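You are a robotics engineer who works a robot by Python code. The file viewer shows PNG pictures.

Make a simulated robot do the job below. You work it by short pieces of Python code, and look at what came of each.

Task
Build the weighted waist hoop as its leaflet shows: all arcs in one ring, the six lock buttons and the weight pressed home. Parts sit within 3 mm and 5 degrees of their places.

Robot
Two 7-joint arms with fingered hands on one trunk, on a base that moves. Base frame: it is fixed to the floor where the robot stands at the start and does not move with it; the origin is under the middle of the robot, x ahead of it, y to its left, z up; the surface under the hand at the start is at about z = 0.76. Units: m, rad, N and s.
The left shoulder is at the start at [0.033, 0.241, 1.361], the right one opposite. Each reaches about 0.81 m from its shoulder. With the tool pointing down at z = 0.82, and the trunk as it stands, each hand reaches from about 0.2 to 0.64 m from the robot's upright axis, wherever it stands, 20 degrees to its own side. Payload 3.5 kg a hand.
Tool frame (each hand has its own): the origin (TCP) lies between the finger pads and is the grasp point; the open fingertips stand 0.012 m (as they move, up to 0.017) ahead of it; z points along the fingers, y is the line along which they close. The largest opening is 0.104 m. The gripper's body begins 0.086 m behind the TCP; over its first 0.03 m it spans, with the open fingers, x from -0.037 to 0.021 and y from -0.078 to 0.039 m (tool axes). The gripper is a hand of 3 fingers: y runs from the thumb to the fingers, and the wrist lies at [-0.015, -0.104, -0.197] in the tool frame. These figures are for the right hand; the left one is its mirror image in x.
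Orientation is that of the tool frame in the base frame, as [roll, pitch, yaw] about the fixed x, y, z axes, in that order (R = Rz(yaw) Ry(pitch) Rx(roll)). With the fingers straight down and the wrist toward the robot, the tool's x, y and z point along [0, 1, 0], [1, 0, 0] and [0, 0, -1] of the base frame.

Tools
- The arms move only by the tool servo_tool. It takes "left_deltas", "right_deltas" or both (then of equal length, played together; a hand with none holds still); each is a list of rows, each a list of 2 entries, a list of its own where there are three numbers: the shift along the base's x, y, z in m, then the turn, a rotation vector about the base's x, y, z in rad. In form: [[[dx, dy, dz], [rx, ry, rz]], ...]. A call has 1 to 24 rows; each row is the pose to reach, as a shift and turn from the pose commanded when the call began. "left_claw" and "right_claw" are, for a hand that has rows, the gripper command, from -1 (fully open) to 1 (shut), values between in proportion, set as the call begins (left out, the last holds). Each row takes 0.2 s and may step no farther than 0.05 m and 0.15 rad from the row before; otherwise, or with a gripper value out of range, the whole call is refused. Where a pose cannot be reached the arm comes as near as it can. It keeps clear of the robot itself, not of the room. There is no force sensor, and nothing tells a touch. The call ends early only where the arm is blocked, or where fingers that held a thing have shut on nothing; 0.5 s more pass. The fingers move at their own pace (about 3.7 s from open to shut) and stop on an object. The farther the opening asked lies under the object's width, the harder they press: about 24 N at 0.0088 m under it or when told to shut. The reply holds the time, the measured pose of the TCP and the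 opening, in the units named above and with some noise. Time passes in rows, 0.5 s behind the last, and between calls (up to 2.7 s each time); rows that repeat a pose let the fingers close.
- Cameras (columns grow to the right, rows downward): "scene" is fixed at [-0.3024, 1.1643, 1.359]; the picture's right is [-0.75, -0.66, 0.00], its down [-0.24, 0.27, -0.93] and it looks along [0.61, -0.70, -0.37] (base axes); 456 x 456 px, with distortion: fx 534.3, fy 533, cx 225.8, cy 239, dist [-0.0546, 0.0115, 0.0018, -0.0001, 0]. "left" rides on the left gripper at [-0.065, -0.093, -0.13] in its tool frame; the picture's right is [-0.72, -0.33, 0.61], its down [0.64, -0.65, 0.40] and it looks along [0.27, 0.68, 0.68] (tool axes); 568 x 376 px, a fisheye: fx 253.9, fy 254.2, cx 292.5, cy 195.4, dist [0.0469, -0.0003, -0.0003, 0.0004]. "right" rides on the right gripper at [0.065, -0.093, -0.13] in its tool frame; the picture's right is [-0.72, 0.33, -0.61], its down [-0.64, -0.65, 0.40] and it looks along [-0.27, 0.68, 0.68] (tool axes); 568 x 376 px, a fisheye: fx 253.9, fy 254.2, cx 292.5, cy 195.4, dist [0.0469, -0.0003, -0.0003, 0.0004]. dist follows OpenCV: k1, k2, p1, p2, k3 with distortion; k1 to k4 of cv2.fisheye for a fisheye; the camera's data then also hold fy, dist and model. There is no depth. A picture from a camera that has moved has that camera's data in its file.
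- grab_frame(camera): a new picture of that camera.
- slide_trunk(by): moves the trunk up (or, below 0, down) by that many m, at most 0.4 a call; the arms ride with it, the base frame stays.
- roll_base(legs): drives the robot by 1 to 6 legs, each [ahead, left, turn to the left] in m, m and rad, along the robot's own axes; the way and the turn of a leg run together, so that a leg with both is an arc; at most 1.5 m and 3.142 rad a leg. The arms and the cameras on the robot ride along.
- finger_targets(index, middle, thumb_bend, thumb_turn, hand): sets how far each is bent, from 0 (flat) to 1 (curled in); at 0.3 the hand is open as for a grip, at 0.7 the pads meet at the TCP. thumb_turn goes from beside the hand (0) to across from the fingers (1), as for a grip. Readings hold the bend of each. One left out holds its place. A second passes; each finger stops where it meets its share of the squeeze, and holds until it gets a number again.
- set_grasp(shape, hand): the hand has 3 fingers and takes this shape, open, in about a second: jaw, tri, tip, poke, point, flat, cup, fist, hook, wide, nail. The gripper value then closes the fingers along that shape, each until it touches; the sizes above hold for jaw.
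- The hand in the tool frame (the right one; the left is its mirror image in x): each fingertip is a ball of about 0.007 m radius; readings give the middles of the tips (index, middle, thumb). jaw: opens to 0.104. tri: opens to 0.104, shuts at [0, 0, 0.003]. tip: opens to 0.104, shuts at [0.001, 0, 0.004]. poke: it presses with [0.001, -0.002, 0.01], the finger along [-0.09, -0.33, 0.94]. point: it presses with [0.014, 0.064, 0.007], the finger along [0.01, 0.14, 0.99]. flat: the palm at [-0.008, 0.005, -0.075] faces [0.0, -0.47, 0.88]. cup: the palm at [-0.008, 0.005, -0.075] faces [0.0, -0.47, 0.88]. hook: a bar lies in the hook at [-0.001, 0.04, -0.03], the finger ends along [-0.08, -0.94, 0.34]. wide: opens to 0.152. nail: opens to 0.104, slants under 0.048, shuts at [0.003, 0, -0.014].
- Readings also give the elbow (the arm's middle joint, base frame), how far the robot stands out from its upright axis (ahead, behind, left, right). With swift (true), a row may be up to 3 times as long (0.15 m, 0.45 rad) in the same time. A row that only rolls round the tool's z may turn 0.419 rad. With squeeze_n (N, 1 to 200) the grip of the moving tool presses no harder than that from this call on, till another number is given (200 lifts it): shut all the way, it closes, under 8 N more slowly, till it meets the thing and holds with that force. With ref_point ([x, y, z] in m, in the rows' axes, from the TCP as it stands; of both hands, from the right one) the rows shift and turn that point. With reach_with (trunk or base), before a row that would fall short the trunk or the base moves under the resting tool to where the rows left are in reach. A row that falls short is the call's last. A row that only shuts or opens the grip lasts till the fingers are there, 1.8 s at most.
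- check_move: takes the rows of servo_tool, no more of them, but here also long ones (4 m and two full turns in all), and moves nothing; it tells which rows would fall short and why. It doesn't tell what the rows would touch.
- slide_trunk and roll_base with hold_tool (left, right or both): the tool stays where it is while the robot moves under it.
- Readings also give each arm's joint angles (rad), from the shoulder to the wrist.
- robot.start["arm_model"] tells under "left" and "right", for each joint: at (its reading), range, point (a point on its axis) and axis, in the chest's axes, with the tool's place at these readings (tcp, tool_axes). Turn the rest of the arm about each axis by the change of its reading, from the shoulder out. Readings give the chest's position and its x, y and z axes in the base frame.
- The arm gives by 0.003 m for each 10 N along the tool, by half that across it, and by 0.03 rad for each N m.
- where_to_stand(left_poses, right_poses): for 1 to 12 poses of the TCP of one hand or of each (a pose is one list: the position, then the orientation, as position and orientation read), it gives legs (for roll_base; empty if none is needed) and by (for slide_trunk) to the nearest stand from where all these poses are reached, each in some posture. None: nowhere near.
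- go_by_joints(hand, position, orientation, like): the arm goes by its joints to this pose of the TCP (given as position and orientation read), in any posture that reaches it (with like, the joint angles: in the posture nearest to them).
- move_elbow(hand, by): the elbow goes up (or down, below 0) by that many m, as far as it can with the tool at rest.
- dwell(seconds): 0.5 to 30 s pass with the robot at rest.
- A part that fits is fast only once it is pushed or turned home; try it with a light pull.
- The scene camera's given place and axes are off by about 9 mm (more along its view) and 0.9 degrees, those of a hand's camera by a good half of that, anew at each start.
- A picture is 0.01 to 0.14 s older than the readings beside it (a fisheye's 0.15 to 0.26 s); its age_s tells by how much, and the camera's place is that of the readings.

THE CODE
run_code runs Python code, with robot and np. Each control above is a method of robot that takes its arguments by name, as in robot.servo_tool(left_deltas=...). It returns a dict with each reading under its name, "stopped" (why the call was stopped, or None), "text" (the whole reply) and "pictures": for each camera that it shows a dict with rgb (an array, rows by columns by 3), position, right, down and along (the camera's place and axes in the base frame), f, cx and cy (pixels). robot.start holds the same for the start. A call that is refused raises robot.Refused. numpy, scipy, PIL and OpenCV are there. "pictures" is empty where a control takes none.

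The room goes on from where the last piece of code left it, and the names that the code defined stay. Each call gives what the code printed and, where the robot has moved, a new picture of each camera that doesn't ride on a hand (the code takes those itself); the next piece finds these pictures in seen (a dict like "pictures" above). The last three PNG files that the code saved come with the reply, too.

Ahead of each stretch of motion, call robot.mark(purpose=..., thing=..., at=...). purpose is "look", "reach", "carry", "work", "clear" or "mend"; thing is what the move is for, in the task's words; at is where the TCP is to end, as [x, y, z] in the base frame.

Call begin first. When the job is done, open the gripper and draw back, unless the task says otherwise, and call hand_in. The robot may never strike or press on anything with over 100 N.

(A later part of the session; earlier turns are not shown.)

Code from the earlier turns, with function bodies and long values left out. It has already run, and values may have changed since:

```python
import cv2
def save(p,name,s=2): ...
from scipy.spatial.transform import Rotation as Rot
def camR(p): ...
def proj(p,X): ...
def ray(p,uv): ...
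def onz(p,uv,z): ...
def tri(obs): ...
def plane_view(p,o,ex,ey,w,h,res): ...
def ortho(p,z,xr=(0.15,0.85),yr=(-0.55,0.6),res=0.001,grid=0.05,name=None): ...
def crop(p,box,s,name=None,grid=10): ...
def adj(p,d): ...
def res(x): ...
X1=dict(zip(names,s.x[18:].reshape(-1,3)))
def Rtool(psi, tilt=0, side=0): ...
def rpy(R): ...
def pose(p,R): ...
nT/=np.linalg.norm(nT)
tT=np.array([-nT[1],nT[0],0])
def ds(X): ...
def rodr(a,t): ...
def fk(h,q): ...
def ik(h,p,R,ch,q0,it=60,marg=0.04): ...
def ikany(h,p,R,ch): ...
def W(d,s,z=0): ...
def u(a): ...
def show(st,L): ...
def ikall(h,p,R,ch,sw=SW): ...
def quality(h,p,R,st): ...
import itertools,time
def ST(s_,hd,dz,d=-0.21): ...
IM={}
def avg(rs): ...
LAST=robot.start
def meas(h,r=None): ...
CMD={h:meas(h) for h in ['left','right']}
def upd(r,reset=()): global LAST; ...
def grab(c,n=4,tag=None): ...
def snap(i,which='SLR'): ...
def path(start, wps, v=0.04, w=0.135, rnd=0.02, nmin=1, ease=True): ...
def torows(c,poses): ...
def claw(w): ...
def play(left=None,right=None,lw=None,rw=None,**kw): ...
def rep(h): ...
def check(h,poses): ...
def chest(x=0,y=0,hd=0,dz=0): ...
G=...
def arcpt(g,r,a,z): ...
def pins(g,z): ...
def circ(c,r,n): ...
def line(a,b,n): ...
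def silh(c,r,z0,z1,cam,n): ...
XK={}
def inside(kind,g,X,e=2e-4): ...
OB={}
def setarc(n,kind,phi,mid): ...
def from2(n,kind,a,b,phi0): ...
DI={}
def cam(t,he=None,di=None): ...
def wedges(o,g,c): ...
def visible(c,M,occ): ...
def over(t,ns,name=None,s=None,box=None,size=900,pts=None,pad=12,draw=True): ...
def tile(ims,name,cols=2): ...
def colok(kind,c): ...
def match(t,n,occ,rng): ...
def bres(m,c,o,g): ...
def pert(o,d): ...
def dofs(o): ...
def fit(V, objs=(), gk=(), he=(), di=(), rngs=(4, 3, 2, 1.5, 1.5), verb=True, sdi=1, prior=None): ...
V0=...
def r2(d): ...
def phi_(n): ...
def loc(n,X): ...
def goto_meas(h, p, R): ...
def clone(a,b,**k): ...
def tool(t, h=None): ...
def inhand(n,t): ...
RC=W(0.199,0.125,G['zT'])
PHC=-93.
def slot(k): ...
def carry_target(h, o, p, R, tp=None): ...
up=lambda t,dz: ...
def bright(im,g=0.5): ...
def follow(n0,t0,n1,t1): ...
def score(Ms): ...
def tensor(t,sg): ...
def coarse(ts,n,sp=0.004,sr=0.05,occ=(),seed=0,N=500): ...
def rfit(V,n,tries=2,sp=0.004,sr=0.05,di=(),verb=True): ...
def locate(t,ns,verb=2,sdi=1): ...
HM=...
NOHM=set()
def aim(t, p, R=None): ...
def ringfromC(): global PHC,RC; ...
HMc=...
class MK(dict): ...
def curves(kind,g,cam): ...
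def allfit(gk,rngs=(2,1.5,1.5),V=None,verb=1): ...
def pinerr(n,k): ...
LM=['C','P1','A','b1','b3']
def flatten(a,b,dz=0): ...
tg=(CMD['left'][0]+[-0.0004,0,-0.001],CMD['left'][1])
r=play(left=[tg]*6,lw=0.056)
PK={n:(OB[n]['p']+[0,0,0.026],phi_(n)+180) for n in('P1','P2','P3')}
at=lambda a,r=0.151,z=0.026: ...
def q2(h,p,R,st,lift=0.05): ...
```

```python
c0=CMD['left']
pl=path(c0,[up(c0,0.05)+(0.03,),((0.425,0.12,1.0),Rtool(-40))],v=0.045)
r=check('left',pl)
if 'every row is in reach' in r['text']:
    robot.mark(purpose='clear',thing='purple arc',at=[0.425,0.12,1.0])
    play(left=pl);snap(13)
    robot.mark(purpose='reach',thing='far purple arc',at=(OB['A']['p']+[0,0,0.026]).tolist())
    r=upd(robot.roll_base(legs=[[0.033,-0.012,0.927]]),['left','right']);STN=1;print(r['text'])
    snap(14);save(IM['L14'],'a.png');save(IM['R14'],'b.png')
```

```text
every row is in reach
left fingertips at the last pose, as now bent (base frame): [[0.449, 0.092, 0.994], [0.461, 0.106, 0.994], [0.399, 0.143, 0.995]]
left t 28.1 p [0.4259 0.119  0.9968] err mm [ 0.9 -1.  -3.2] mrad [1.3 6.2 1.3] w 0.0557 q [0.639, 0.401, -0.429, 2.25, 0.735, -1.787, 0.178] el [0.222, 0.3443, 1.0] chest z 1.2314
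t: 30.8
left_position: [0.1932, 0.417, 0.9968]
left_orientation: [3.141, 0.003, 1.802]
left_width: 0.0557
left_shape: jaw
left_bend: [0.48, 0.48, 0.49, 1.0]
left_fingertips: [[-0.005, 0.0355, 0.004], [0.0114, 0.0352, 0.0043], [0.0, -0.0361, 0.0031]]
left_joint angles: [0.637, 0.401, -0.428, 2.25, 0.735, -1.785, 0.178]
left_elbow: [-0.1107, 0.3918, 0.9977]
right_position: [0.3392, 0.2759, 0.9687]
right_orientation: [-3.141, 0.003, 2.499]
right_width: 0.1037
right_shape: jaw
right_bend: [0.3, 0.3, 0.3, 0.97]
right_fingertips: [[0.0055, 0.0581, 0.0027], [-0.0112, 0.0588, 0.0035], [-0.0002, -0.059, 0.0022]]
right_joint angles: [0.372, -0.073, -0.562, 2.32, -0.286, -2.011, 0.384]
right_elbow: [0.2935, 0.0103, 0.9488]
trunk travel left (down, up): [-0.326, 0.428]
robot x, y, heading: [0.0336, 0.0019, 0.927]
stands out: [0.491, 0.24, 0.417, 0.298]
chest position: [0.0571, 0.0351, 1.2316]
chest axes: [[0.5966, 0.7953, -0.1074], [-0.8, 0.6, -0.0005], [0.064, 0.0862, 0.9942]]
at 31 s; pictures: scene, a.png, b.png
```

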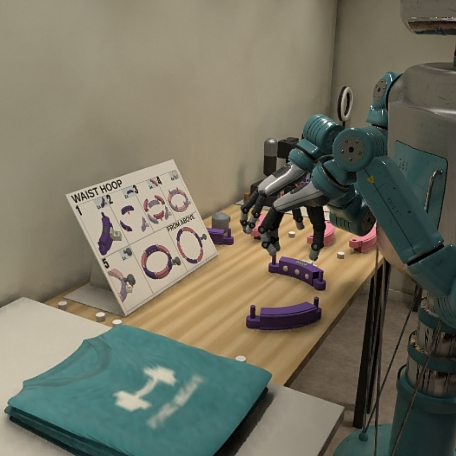

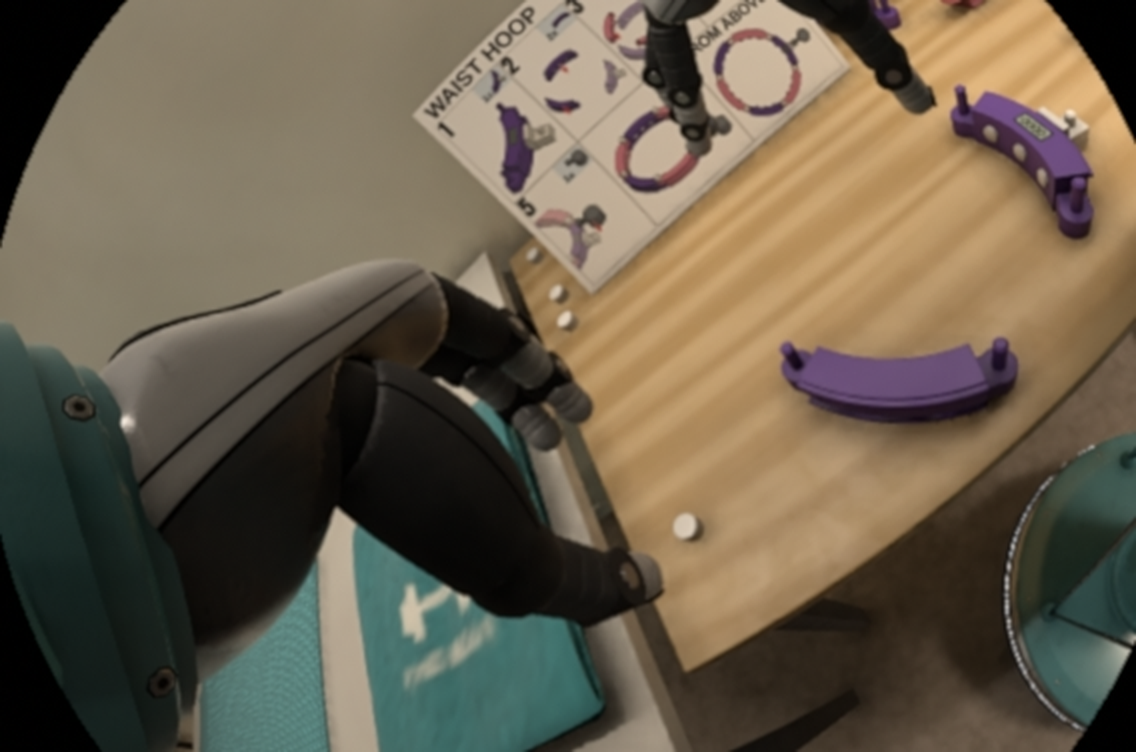

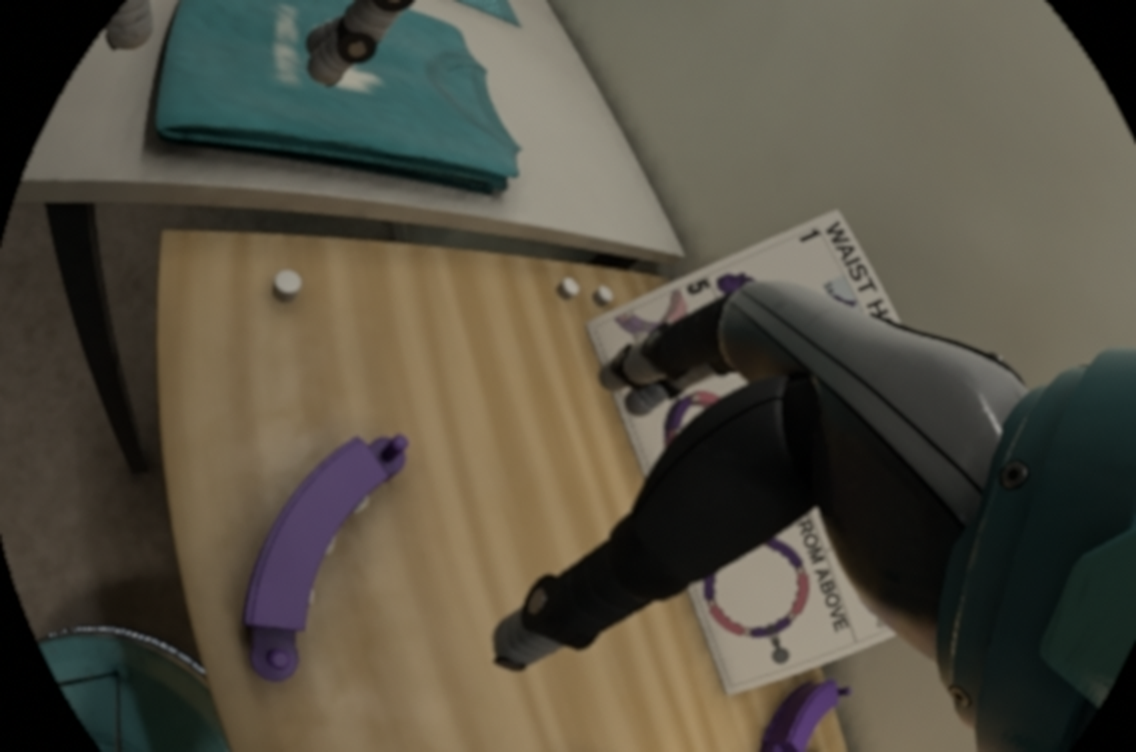

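```python
def clocate(t,ns,sp=0.003,sr=0.008,verb=2,sdi=1):
    rg=np.random.default_rng(0);c=cam(t);A_=[];B_=[]
    for n in ns:
        a,b,_=wedges(OB[n],G,c);v=visible(c,(a+b)/2,[OB[n]]);A_.append(a[v]);B_.append(b[v])
    a,b=np.vstack(A_),np.vstack(B_);mu=DI.get(t,np.zeros(6)).copy();Cv=np.diag(np.array([sp]*3+[sr]*3)**2)
    for blur in (3,2,2,1,1,0.5):
        X=rg.multivariate_normal(mu,Cv,150);sc=[]
        for d in X:
            c=cam(t,di=d);A,B=proj(c,a),proj(c,b);U=((A+B)/2).astype(np.float32)[None];T=B-A;l=np.linalg.norm(T,axis=-1);T/=np.maximum(l,1e-9)[:,None]
            S=cv2.remap(tensor(t,blur),U[...,0],U[...,1],cv2.INTER_LINEAR)[0];nn=S[:,0]*T[:,1]**2-2*S[:,1]*T[:,0]*T[:,1]+S[:,2]*T[:,0]**2
            sc.append(((1.5*nn-0.5*(S[:,0]+S[:,2]))*np.minimum(l,4)).sum())
        e=X[np.argsort(-np.array(sc))[:20]];Cv=0.8*np.cov(e.T)+0.2*Cv;mu=e.mean(0)
    DI[t]=e[0];return fit({t:ns},di=[t],rngs=(3,2,1.5),verb=verb,sdi=sdi)
V0.update({'L12':['B']+LM,'S13':['B'],'L13':['C','P1','P2','P3','b1','b2'],'L14':['B','C','b3','b4','b5','b6'],'R14':['B','b3','b4','b6','A'],'S14':['B','C']})
for t in['L13','L14','R14']:clocate(t,V0[t],sdi=2)
G.update(rW=0.024,hW=0.05,rW2=0.008,hW2=0.06,LW=0.05,rS=0.0105,zS0=0.018,zS1=0.033)
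def wcurves(g,cam_):
    c=np.array([g['LW'],0,0]);o=np.zeros(3)
    return [circ(c,g['rW'],48),circ(c+[0,0,g['hW']],g['rW'],48),circ([0,0,g['zS1']],g['rS'],30),circ([0,0,g['zS0']],g['rS'],30)]+silh(c,g['rW'],0,g['hW'],cam_,12)+silh(o,g['rS'],g['zS0'],g['zS1'],cam_,5)
def winside(g,X,e):
    x,y,z=X[...,0],X[...,1],X[...,2];d=np.hypot(x-g['LW'],y)
    return ((d<g['rW']-e)&(z>e)&(z<g['hW']-e))|((z>=g['hW']-e)&(z<g['hW2'])&(d<g['rW']-e-(z-g['hW'])/(g['hW2']-g['hW'])*(g['rW']-g['rW2'])))|((np.hypot(x,y)<g['rS']-e)&(z>g['zS0']+e)&(z<g['zS1']-e))|((x>0)&(x<g['LW'])&(np.abs(y)<0.005)&(z>g['zS0']+.002)&(z<g['zS1']-.002))
XK['weight']=(wcurves,winside)
Xs,_=tri([(cam('L0'),(413.8,70)),(cam('R0'),(273.6,161.4)),(cam('L1'),(396,29)),(cam('R1'),(305.5,135))]);Xb,_=tri([(cam('L0'),(401.5,80)),(cam('R0'),(260,147)),(cam('S0'),(220.2,217))]);print(Xs,Xb)
OB['W']=dict(kind='weight',p=np.r_[Xs[:2],G['zT']],R=Rot.from_euler('z',np.arctan2(*(Xb-Xs)[1::-1])).as_matrix(),flat=True);G['LW']=np.linalg.norm((Xb-Xs)[:2])
VW={t:['W'] for t in['L0','L1','R0','R1','R8','L10']};VW['S0']=['W','A'];VW['L10']=['W','A']
fit(VW,['W'],['rW','hW','LW','rS','zS0','zS1'],rngs=(3,2,2,1.5,1.5))
tile([over(t,['W'],size=600,pad=8) for t in ['L0','L1','R0','R1','L10','S0']],'a.png',3)
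crop(IM['L14'],(200,0,430,150),7,'b.png');
```

```text
L13/C:123,0.17 L13/P1:108,0.15 L13/P2:104,0.14 L13/P3:105,0.15 L13/b1:44,0.11 L13/b2:43,0.11
 L13 [-0.63  0.9  -0.53 -1.4   2.36  2.77] sd [0.57 0.66 0.35 1.36 1.28 1.06]
L14/B:120,0.11 L14/C:149,0.08 L14/b3:43,0.18 L14/b4:43,0.15 L14/b5:39,0.12 L14/b6:42,0.18
 L14 [ 1.27 -0.84 -0.36  7.8   4.75  5.97] sd [0.44 0.5  0.36 1.12 0.9  0.83]
R14/B:100,0.23 R14/b3:43,0.16 R14/b4:42,0.15 R14/b6:43,0.08 R14/A:34,0.20
 R14 [-1.12  2.61 -0.49 -0.89  4.52  7.31] sd [0.53 0.47 0.25 1.08 1.17 0.97]
[ 0.8053 -0.1032  0.7892] [ 0.7876 -0.0495  0.8081]
L0/W:103,0.14 L1/W:99,0.15 R0/W:97,0.18 R1/W:91,0.23 R8/W:93,0.19 L10/W:56,0.21 L10/A:65,0.15 S0/W:38,0.18 S0/A:45,0.10
W [ 0.8054 -0.1014  0.7568] [  0.     0.   107.87] sd [ 1.01  0.5  17.7 ]
rW=27.85(0.15) hW=50.74(0.29) LW=53.24(0.76) rS=11.42(0.31) zS0=18.95(0.76) zS1=36.22(0.70)
at 31 s; pictures: a.png, b.png
```

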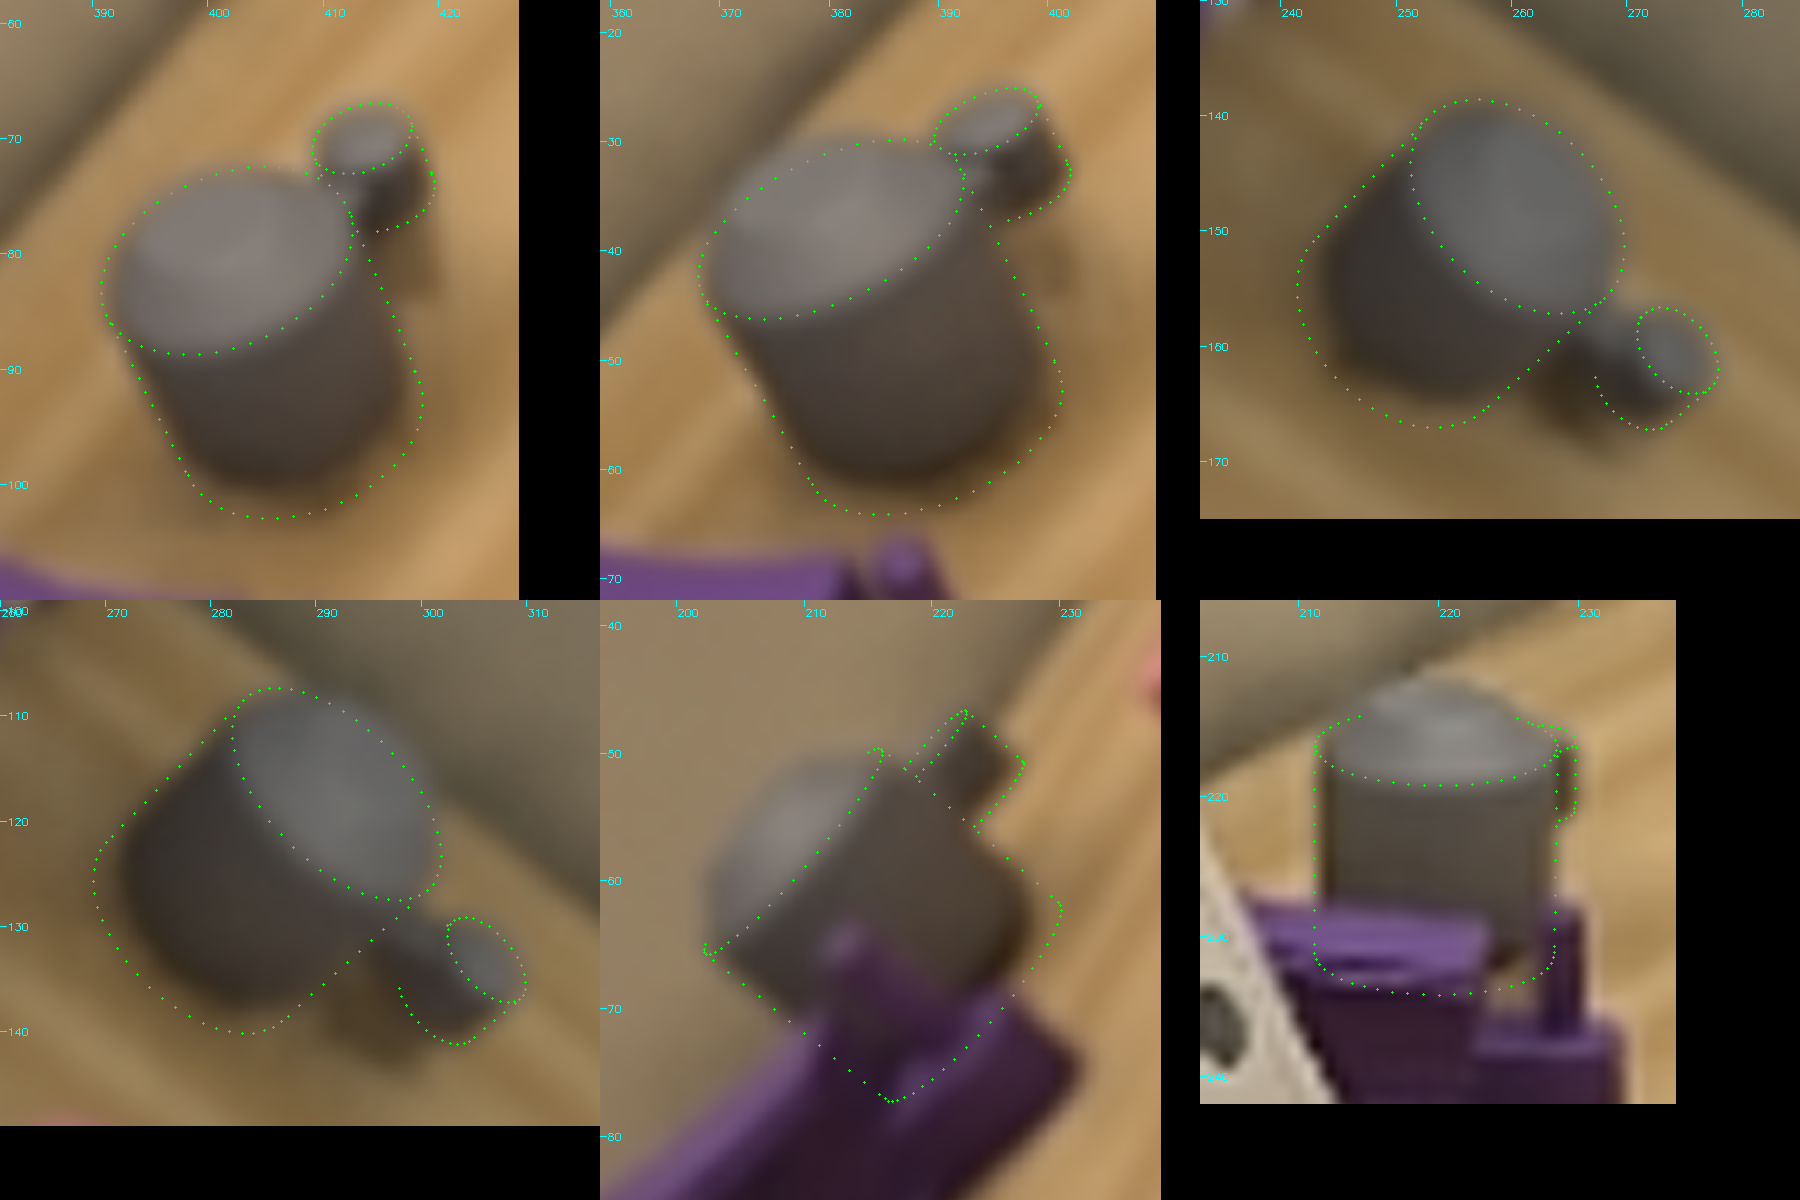

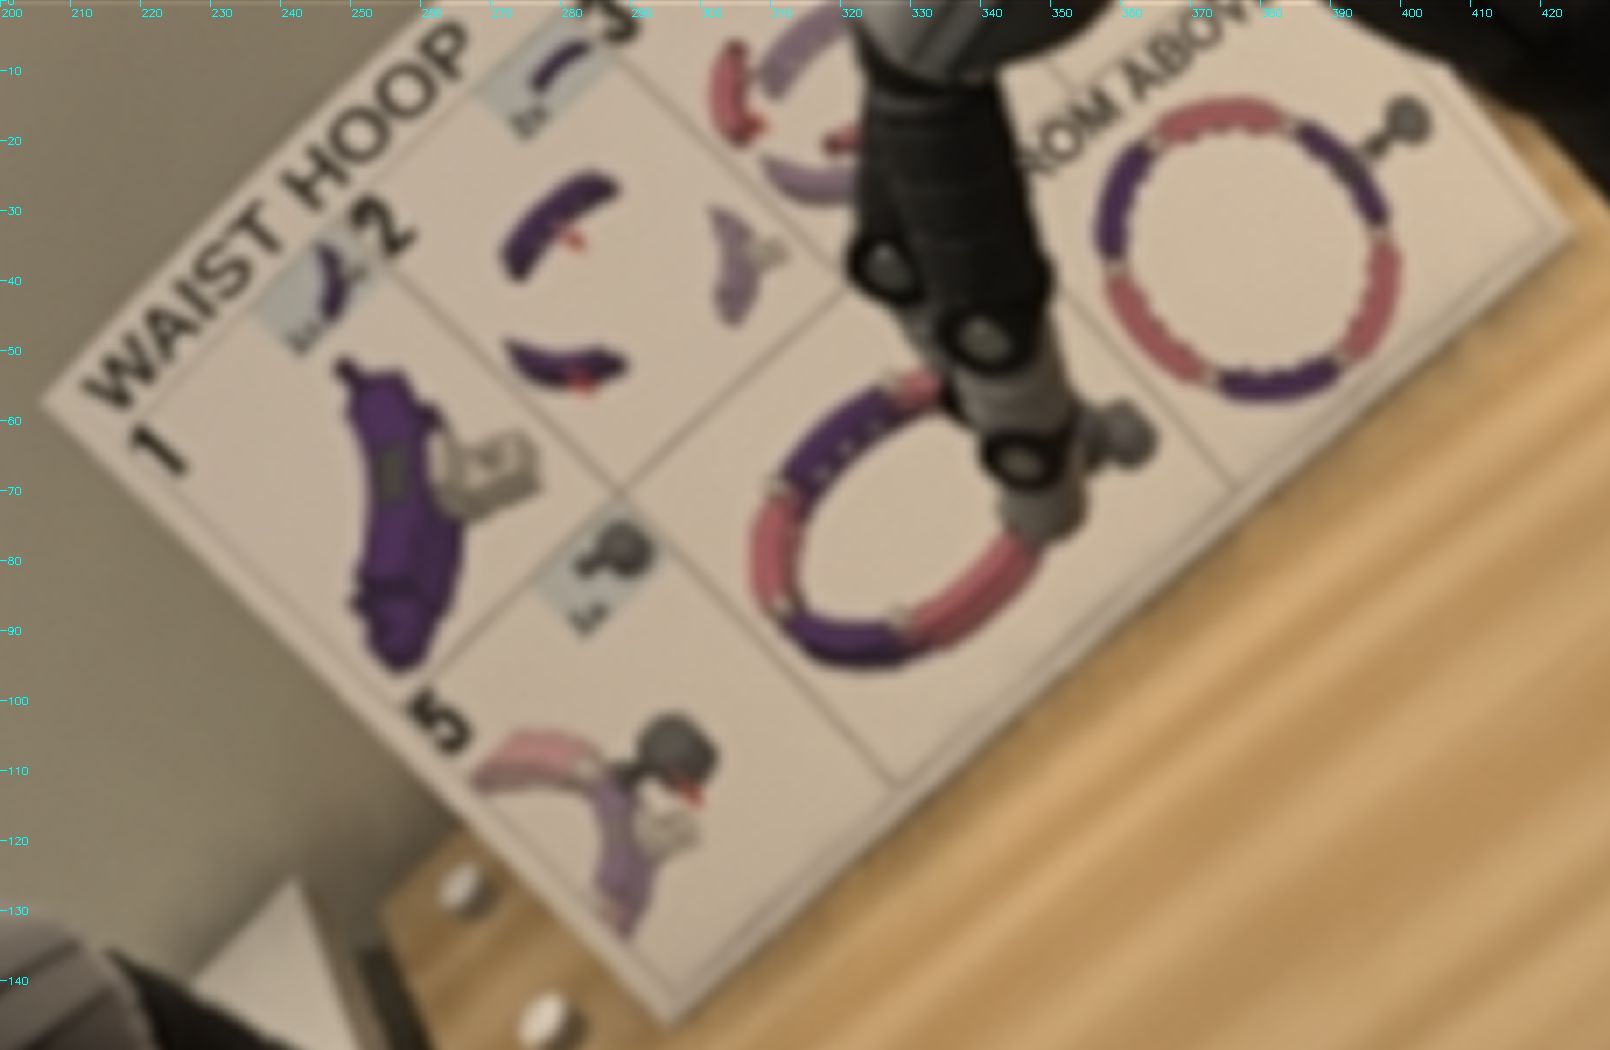

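```python
c0=CMD['right'];pa=OB['A']['p']
pl=path(c0,[((0.62,0.03,0.925),Rtool(88)),(np.r_[pa[:2],0.905],Rtool(phi_('A')))],v=0.045)
r=check('right',pl)
if 'every row is in reach' in r['text']:
    play(right=pl,rw=0.054);snap(15)
    save(IM['L15'],'a.png');save(IM['R15'],'b.png')
    check('right',[up(CMD['right'],-0.06),up(CMD['right'],-0.122)])
```

```text
every row is in reach
right fingertips at the last pose, as now bent (base frame): [[0.753, 0.099, 0.902], [0.77, 0.103, 0.901], [0.782, -0.015, 0.903]]
right t 34.0 p [0.7696 0.0416 0.906 ] err mm [ 0.1 -1.6  1. ] mrad [-1.2  2.8 -4.6] w 0.0531 q [0.78, 0.892, 0.052, 0.761, 1.258, -1.588, -1.428] el [0.5347, -0.124, 1.1022] chest z 1.2304
right hand would fall short: row 2 (row 2: the arm is stretched; short by 0.042 m and 0.0 rad; the last pose is in reach with the trunk moved by -0.15 m; with reach_with the robot looks for a place from which the rows are in reach)
right fingertips at the last pose, as now bent (base frame): [[0.758, 0.075, 0.779], [0.775, 0.079, 0.779], [0.777, 0.009, 0.78]]
at 34 s; pictures: scene, a.png, b.png
```

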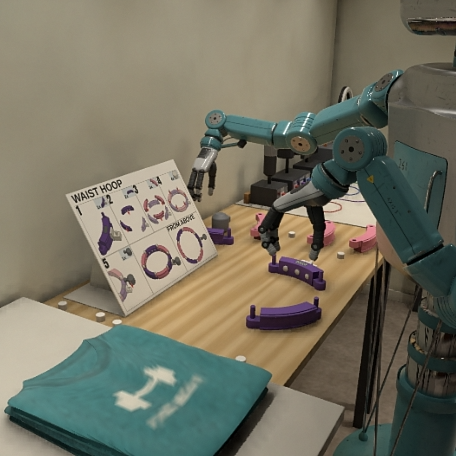

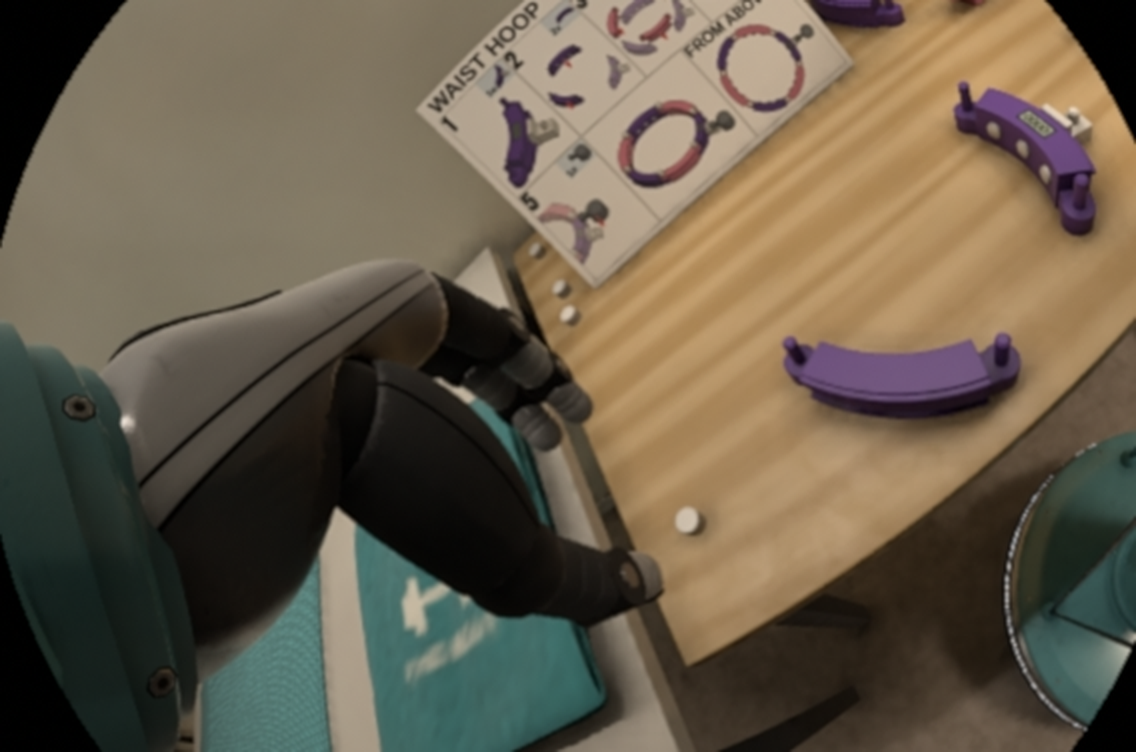

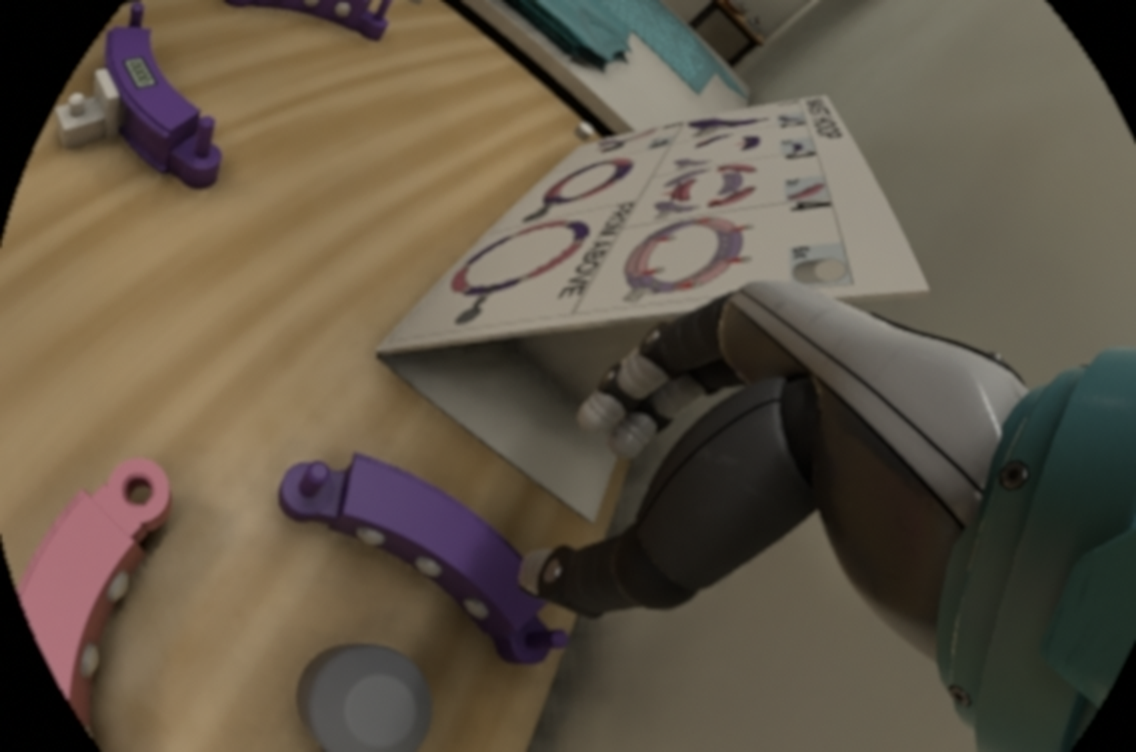

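```python
HMR=np.array([(568,170),(515,190),(470,165),(385,138),(360,143),(325,163),(287,200),(290,215),(305,228),(325,230),(316,265),(290,272),(262,273),(258,290),(290,311),(340,306),(405,260),(430,305),(468,330),(475,376),(568,376)],float)
class MK(dict):
    def get(self,t,d=None):
        if t[0]=='S': base=[[(0,289),(110,325),(120,323),(150,329),(200,347),(272,374),(272,456),(0,456)]]
        else:
            cl=IM[t]['st'][IM[t]['name']+'_width']<0.04
            base=[HMc if cl else HM] if t[0]=='L' else [np.c_[585-HMc[:,0],HMc[:,1]+3] if cl else HMR]
        if t in NOHM: base=[]
        return base+dict.get(self,t,[])
MASK=MK()
V0['R15']=['A','C','P1','B'];clocate('R15',V0['R15'],sdi=2)
V0['L15']=['B','C','b3','b4','b5','b6'];clocate('L15',V0['L15'],sdi=2)
e=tool('R15')[0]-OB['A']['p'];print(e)
if np.hypot(*e[:2])<0.006:
    r=upd(robot.slide_trunk(by=-0.085),['left','right']);print(r['text']);snap(16)
    V0['R16']=['A','C','P1'];clocate('R16',V0['R16'],sdi=2);print(tool('R16')[0]-OB['A']['p'])
    save(IM['R16'],'b.png');over('R16',['A'],'a.png')
    tg=aim('R16',OB['A']['p']+[0,0,0.027],Rtool(phi_('A')));check('right',[tg])
```

```text
R15/A:160,0.14 R15/C:101,0.16 R15/P1:84,0.32 R15/B:53,0.14
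 R15 [-1.04  2.68 -1.3   3.83 -2.46  3.82] sd [0.41 0.18 0.27 0.65 1.58 0.46]
L15/B:122,0.10 L15/C:151,0.10 L15/b3:43,0.16 L15/b4:43,0.30 L15/b5:39,0.07 L15/b6:42,0.14
 L15 [ 0.35  0.8  -0.94 -0.34 -0.67  0.7 ] sd [0.43 0.49 0.36 1.11 0.9  0.83]
[ 0.0004 -0.0042  0.1482]
t: 35.7
left_position: [0.1947, 0.4149, 0.9132]
left_orientation: [3.141, 0.001, 1.801]
left_width: 0.0557
left_shape: jaw
left_bend: [0.48, 0.48, 0.49, 1.0]
left_fingertips: [[-0.005, 0.0355, 0.004], [0.0114, 0.0352, 0.0043], [0.0, -0.0361, 0.0031]]
left_joint angles: [0.75, 0.553, -0.545, 2.353, 0.812, -1.709, 0.347]
left_elbow: [-0.1232, 0.4364, 0.935]
right_position: [0.7699, 0.0426, 0.8213]
right_orientation: [-3.139, -0.003, -2.951]
right_width: 0.0531
right_shape: jaw
right_bend: [0.5, 0.49, 0.5, 1.0]
right_fingertips: [[0.0064, 0.0343, 0.0041], [-0.012, 0.0342, 0.004], [0.0, -0.0353, 0.0027]]
right_joint angles: [0.681, 0.899, 0.202, 0.934, 1.264, -1.632, -1.372]
right_elbow: [0.5358, -0.1244, 0.9975]
trunk travel left (down, up): [-0.241, 0.513]
robot x, y, heading: [0.0336, 0.0018, 0.927]
stands out: [0.533, 0.24, 0.459, 0.714]
chest position: [0.0737, 0.0559, 1.1473]
chest axes: [[0.5911, 0.7864, -0.1793], [-0.7994, 0.6008, 0.0], [0.1077, 0.1433, 0.9838]]
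R16/A:140,0.12 R16/C:65,0.14 R16/P1:52,0.41
 R16 [-0.79  2.21 -0.82  0.42 -3.09  0.53] sd [0.31 0.17 0.16 0.89 1.62 0.43]
[ 0.001  -0.0029  0.0633]
every row is in reach
right fingertips at the last pose, as now bent (base frame): [[0.757, 0.078, 0.78], [0.774, 0.082, 0.78], [0.777, 0.012, 0.781]]
at 36 s; pictures: scene, b.png, a.png
```

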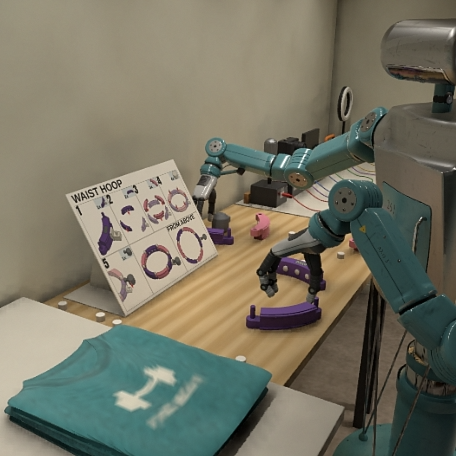

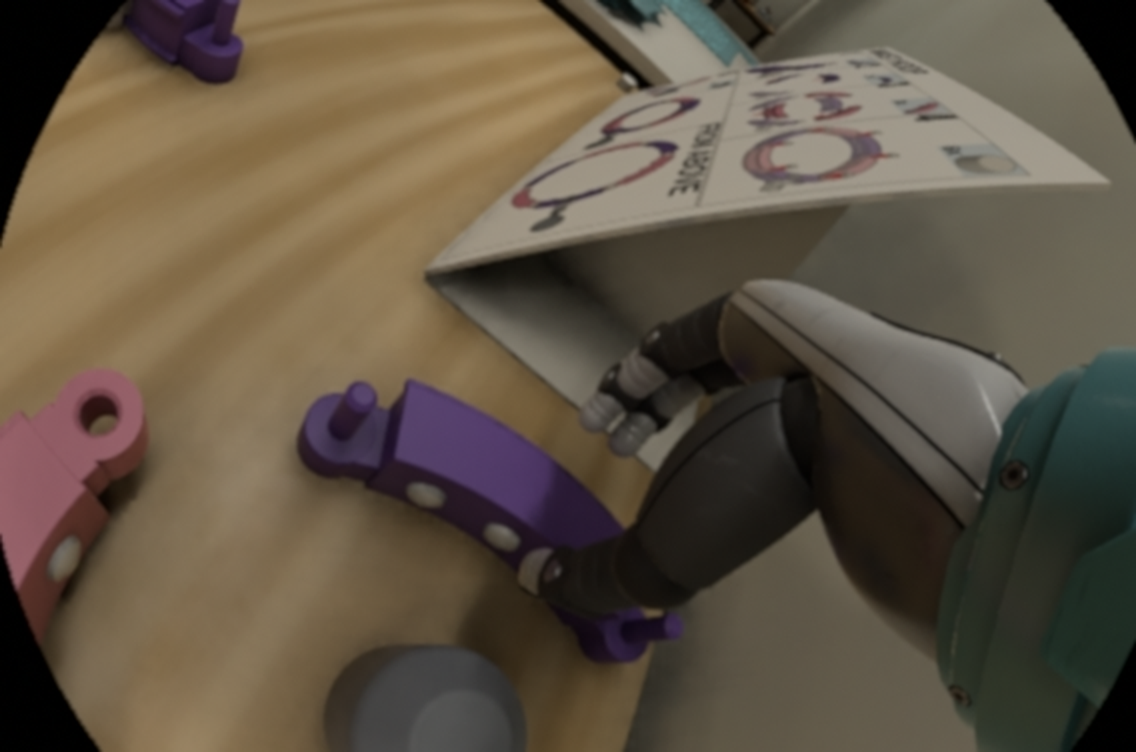

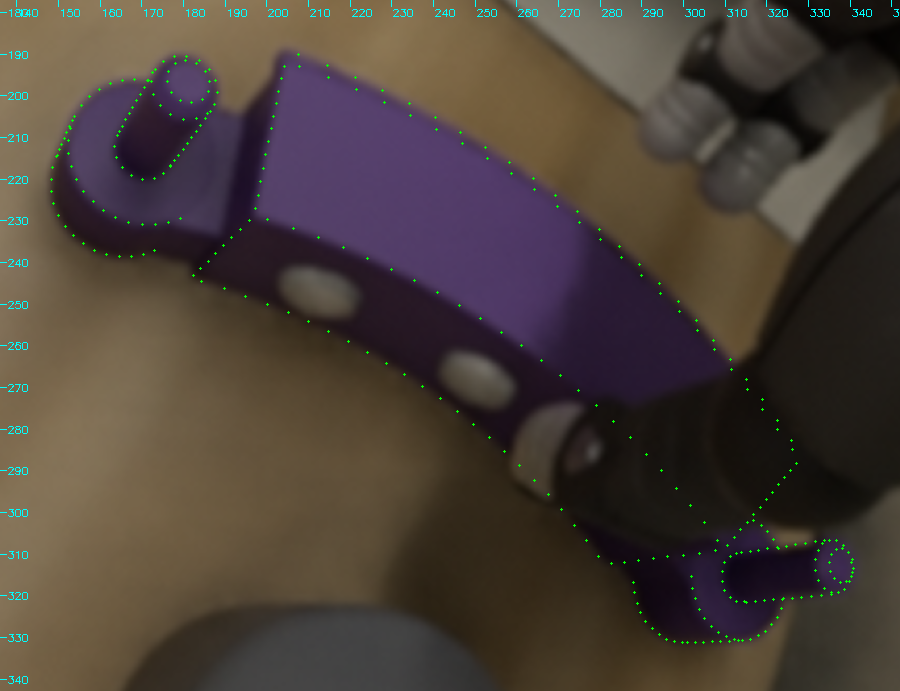

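```python
play(right=path(CMD['right'],[tg],v=0.025))
r=play(right=[tg],rw=0);print(r['right_fingertips'],r['right_bend'])
snap(17,'SR')
clone('A','A17',flat=False);clocate('R17',['C','P1'])
rfit({'R17':['A17','C','P1']},'A17',di=['R17'],verb=2);print(inhand('A17','R17'))
tile([bright(over('R17',['A17']),.7),bright(over('R16',['P1'],box=[0,175,90,290]),.7)],'a.png');save(IM['R17'],'b.png')
```

```text
right t 36.7 p [0.7694 0.0455 0.784 ] err mm [ 0.5 -0.  -1. ] mrad [3.3 1.7 7.4] w 0.0531 q [0.675, 0.86, 0.187, 0.848, 1.25, -1.566, -1.463] el [0.5301, -0.122, 0.9871] chest z 1.1472
right t 38.9 p [0.7694 0.0454 0.7845] err mm [ 0.5 -0.1 -0.5] mrad [2.3 1.5 7.4] w 0.0245 q [0.677, 0.86, 0.187, 0.85, 1.25, -1.567, -1.461] el [0.5301, -0.122, 0.9871] chest z 1.1472
[[0.0048, 0.0173, 0.0044], [-0.0111, 0.016, 0.0035], [0.0006, -0.0262, 0.0025]] [0.62, 0.63, 0.56, 1.0]
R17/C:16,0.03 R17/P1:51,0.22
 R17 [ 0.58  2.23 -1.66 -4.06 -4.77 -4.26] sd [0.44 0.24 0.43 1.46 2.93 2.08]
R17/A17:161,0.16 R17/C:16,0.04 R17/P1:51,0.21
A17 [0.7702 0.0419 0.7586] [-0.04  0.62 99.82] sd [0.25 0.23 0.71 3.73 3.2  1.88]
 R17 [ 0.58  2.23 -1.67 -4.02 -4.73 -4.27] sd [0.44 0.24 0.43 1.46 2.92 2.08]
(array([ 0.0012, -0.0002,  0.0259]), array([[-0.0336,  0.9994,  0.0002],
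       [ 0.9994,  0.0336,  0.0064],
       [ 0.0064,  0.0004, -1.    ]]))
at 39 s; pictures: scene, a.png, b.png
```

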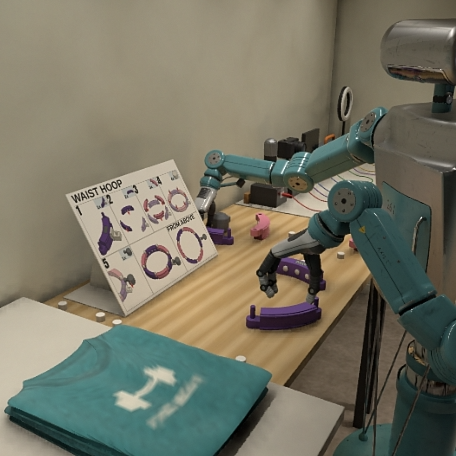

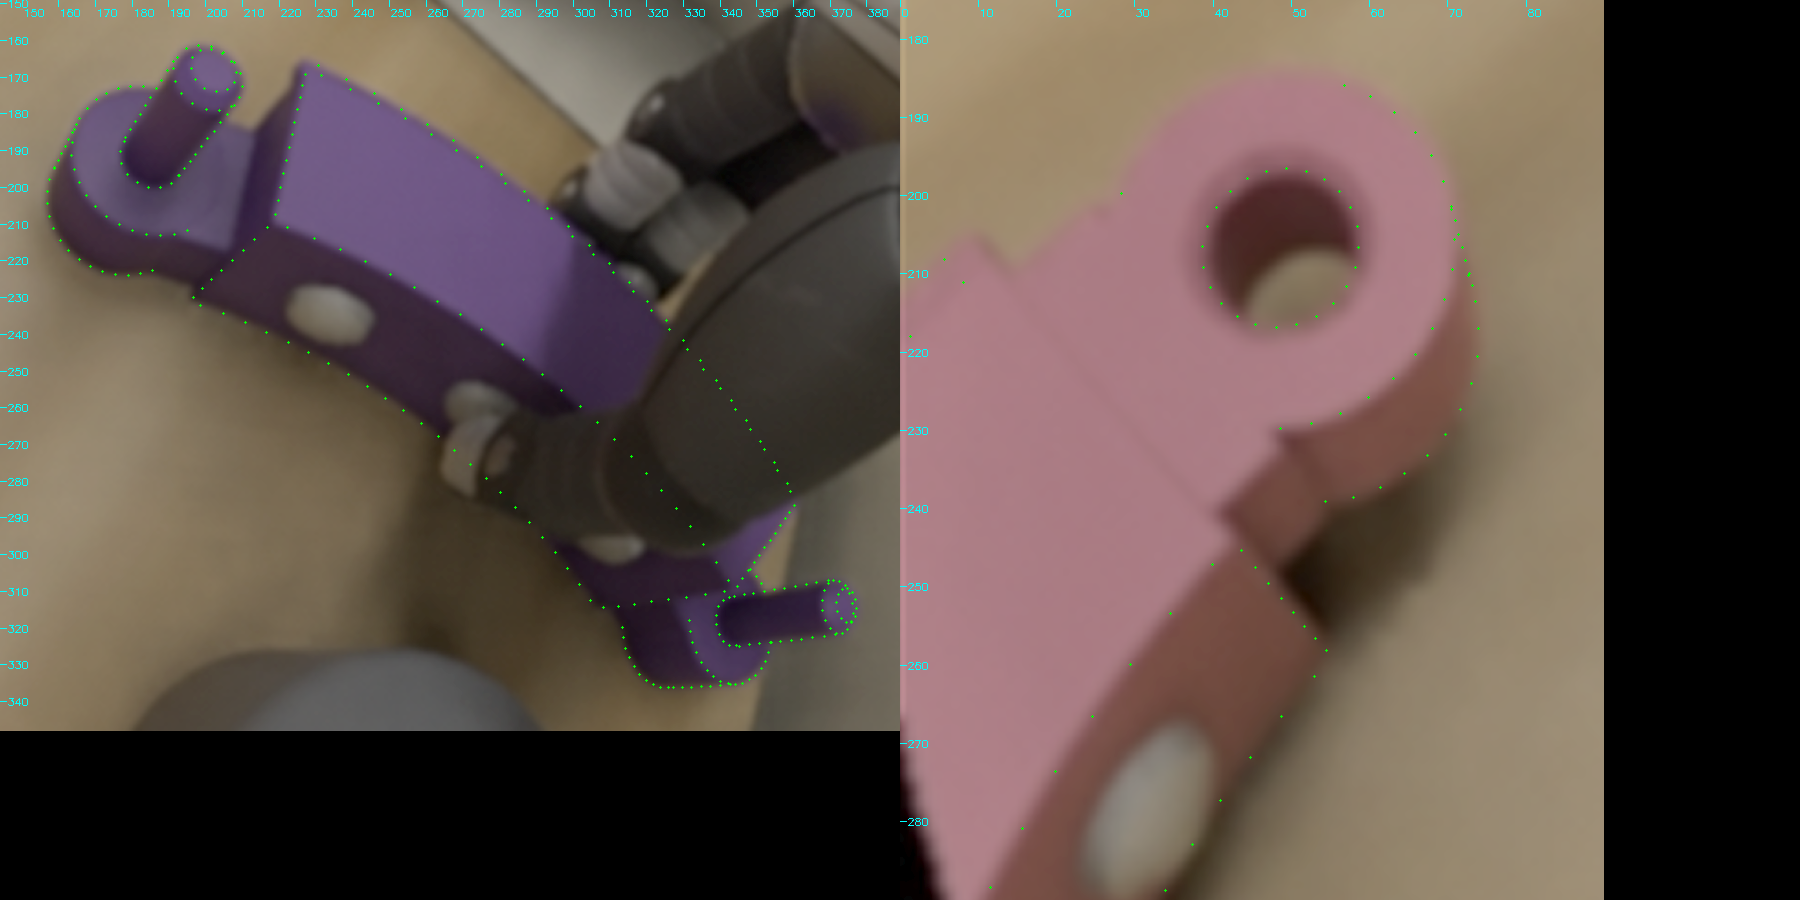

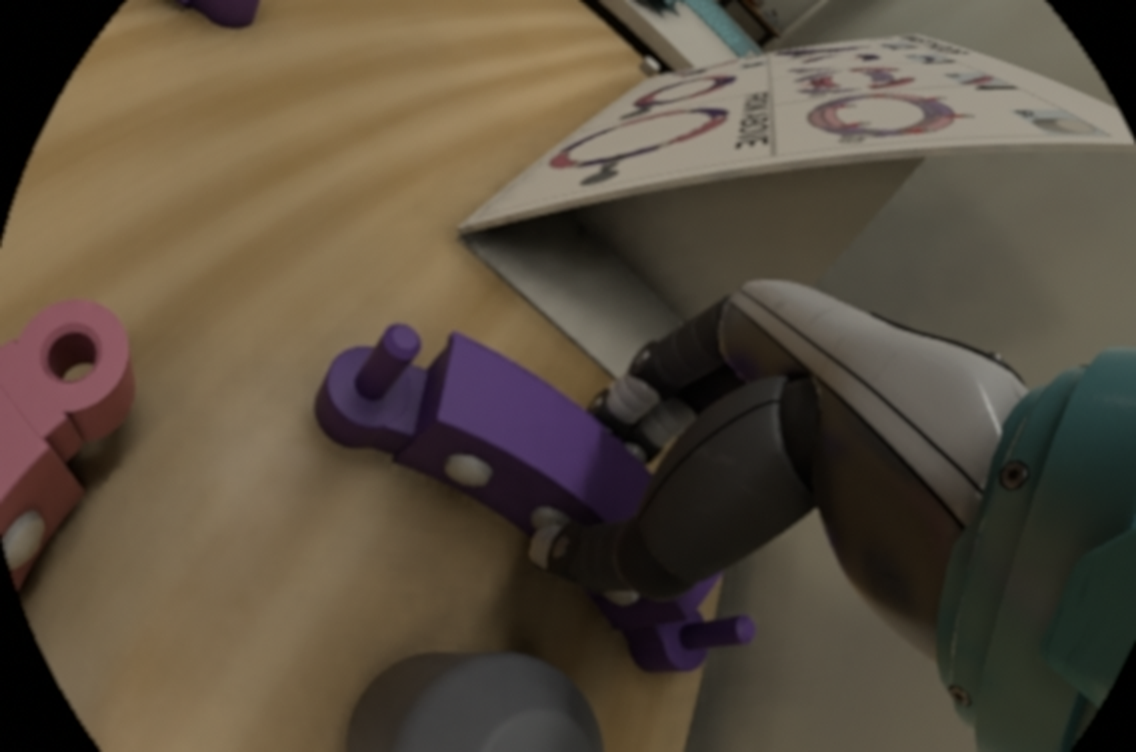

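```python
LEAF=np.array([ds(X1['lbr']),ds(X1['ltr']),ds(X1['lbl'])]);print(LEAF)
def boxd(Q,lo,hi): return np.linalg.norm(np.maximum(np.maximum(np.array(lo)-Q,Q-np.array(hi)),0),axis=1)
def envd(X,skip=()):
    Q=np.c_[X@nT-0.2465,X@tT,X[:,2]];o={}
    a=np.array([0.416,0.757]);b=np.array([0.572,1.021]);e=(b-a)/np.linalg.norm(b-a);t=np.clip((Q[:,[0,2]]-a)@e,0,np.linalg.norm(b-a))
    dl=np.linalg.norm(Q[:,[0,2]]-a-t[:,None]*e,axis=1);o['leaflet']=np.hypot(dl,np.maximum(np.maximum(-0.033-Q[:,1],Q[:,1]-0.39),0))
    o['white']=boxd(Q,[-0.125,0.49,0],[0.63,1.2,0.795]);o['shirt']=boxd(Q,[0,0.515,0.79],[0.33,0.9,0.83]);o['wall']=0.63-Q[:,0]
    for n in LIVE:
        if n in skip:continue
        P_=cloud(n);o[n]=np.linalg.norm(X[:,None]-P_[None],axis=2).min(1)
    return o
def cloud(n):
    o=OB[n];a,_,_=curves(o['kind'],G,np.array([1,1,1.]))
    if o['kind']=='counter': a=np.vstack([a,[[.055,.012,.02],[.055,-.012,.02],[.042,0,.032],[.024,.016,.037],[.024,-.016,.037]]*2])
    if o['kind']=='weight': a=np.vstack([a,circ([G['LW'],0,0.06],.015,16)])
    return a[::2]@o['R'].T+o['p']
def spheres(h,w):
    w=w/2+0.008
    S=np.array([[.006,w,.004,.008],[-.011,w,.004,.008],[0,-w,.003,.009],[.006,w+.012,-.022,.011],[-.013,w+.012,-.022,.011],[.008,.03+w*.55,-.048,.013],[-.014,.03+w*.55,-.048,.013],[-.003,.035,-.078,.026],[-.005,.01,-.095,.028],[-.008,-.03,-.11,.035],[0,-w-.008,-.025,.013],[0,-.025-w*.4,-.06,.021],[-.015,-.06,-.14,.042],[-.015,-.104,-.197,.06],[.068,-.1,-.138,.032]])
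    if h=='left':S[:,0]*=-1
    return S
def clear(h,poses,w=0.03,held=None,skip=(),top=5):
    S=spheres(h,w)
    if held:
        n,t=held;p,R=tool(t);S=np.vstack([S,np.c_[(cloud(n)-p)@R,np.zeros(len(cloud(n)))]])
    m={}
    for k,(p,R) in enumerate(poses):
        for n,d in envd(S[:,:3]@R.T+p,skip).items():
            d=d-S[:,3];i=int(d.argmin())
            if n not in m or d[i]<m[n][0]:m[n]=(round(float(d[i]),3),k,i)
    s_=sorted(m.items(),key=lambda x:x[1]);print('clearance',s_[:top]);return s_[0][1][0]
OB['A0']=dict(OB['A'])
for t in V0: V0[t]=['A0' if n=='A' else n for n in V0[t]]
LIVE=['C','B','P1','P2','P3','W','b1','b2','b3','b4','b5','b6']
tgA=carry_target('right',OB['A17'],*slot(120),tp=tool('R17')[0]);tgA=(np.r_[tgA[0][:2],CMD['right'][0][2]],tgA[1])
c1=up(CMD['right'],0.08)
mk=lambda c1:path(c1,[((0.62,0.035,0.86),Rtool(85)),((0.545,0.2,0.83),Rtool(42)),up(tgA,0.025),up(tgA,0.007)+(0.015,)])
ok=clear('right',[up(CMD['right'],z) for z in(0.02,.04,.08)]+mk(c1),held=('A17','R17'))
if ok>0.004:
    robot.mark(purpose='carry',thing='purple arc',at=tgA[0].tolist())
    r=upd(robot.slide_trunk(by=0.08),['left','right']);rep('right');print(r['right_fingertips'])
    pl=mk(CMD['right']);r=check('right',pl+[tgA])
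    if 'every row is in reach' in r['text'] and not LAST['stopped']:
        play(right=pl);snap(18);save(IM['L18'],'a.png');save(IM['R18'],'b.png')
```

```text
[[ 0.424 -0.033  0.754]
 [ 0.572 -0.031  1.021]
 [ 0.414  0.392  0.757]]
clearance [('leaflet', (0.018, 2, 7)), ('wall', (0.027, 0, 129)), ('W', (0.033, 0, 10)), ('C', (0.033, 9, 194)), ('P1', (0.058, 1, 193))]
right t 40.5 p [0.7698 0.046  0.8634] err mm [0. 0. 0.] mrad [0. 0. 0.] w 0.0229 q [0.796, 0.812, 0.154, 0.651, 1.126, -1.557, -1.546] el [0.5299, -0.1068, 1.0833] chest z 1.2272
[[0.0048, 0.0173, 0.0044], [-0.0111, 0.016, 0.0035], [0.0006, -0.0262, 0.0025]]
every row is in reach
right fingertips at the last pose, as now bent (base frame): [[0.549, 0.3, 0.782], [0.556, 0.285, 0.782], [0.514, 0.275, 0.782]]
right t 43.7 p [0.5371 0.2858 0.7933] err mm [ 0.  -1.2  1.3] mrad [-2.   2.6 -3. ] w 0.023 q [0.38, 0.215, -0.346, 1.653, -0.159, -1.358, 0.777] el [0.368, -0.0411, 0.9448] chest z 1.2257
at 44 s; pictures: scene, a.png, b.png
```

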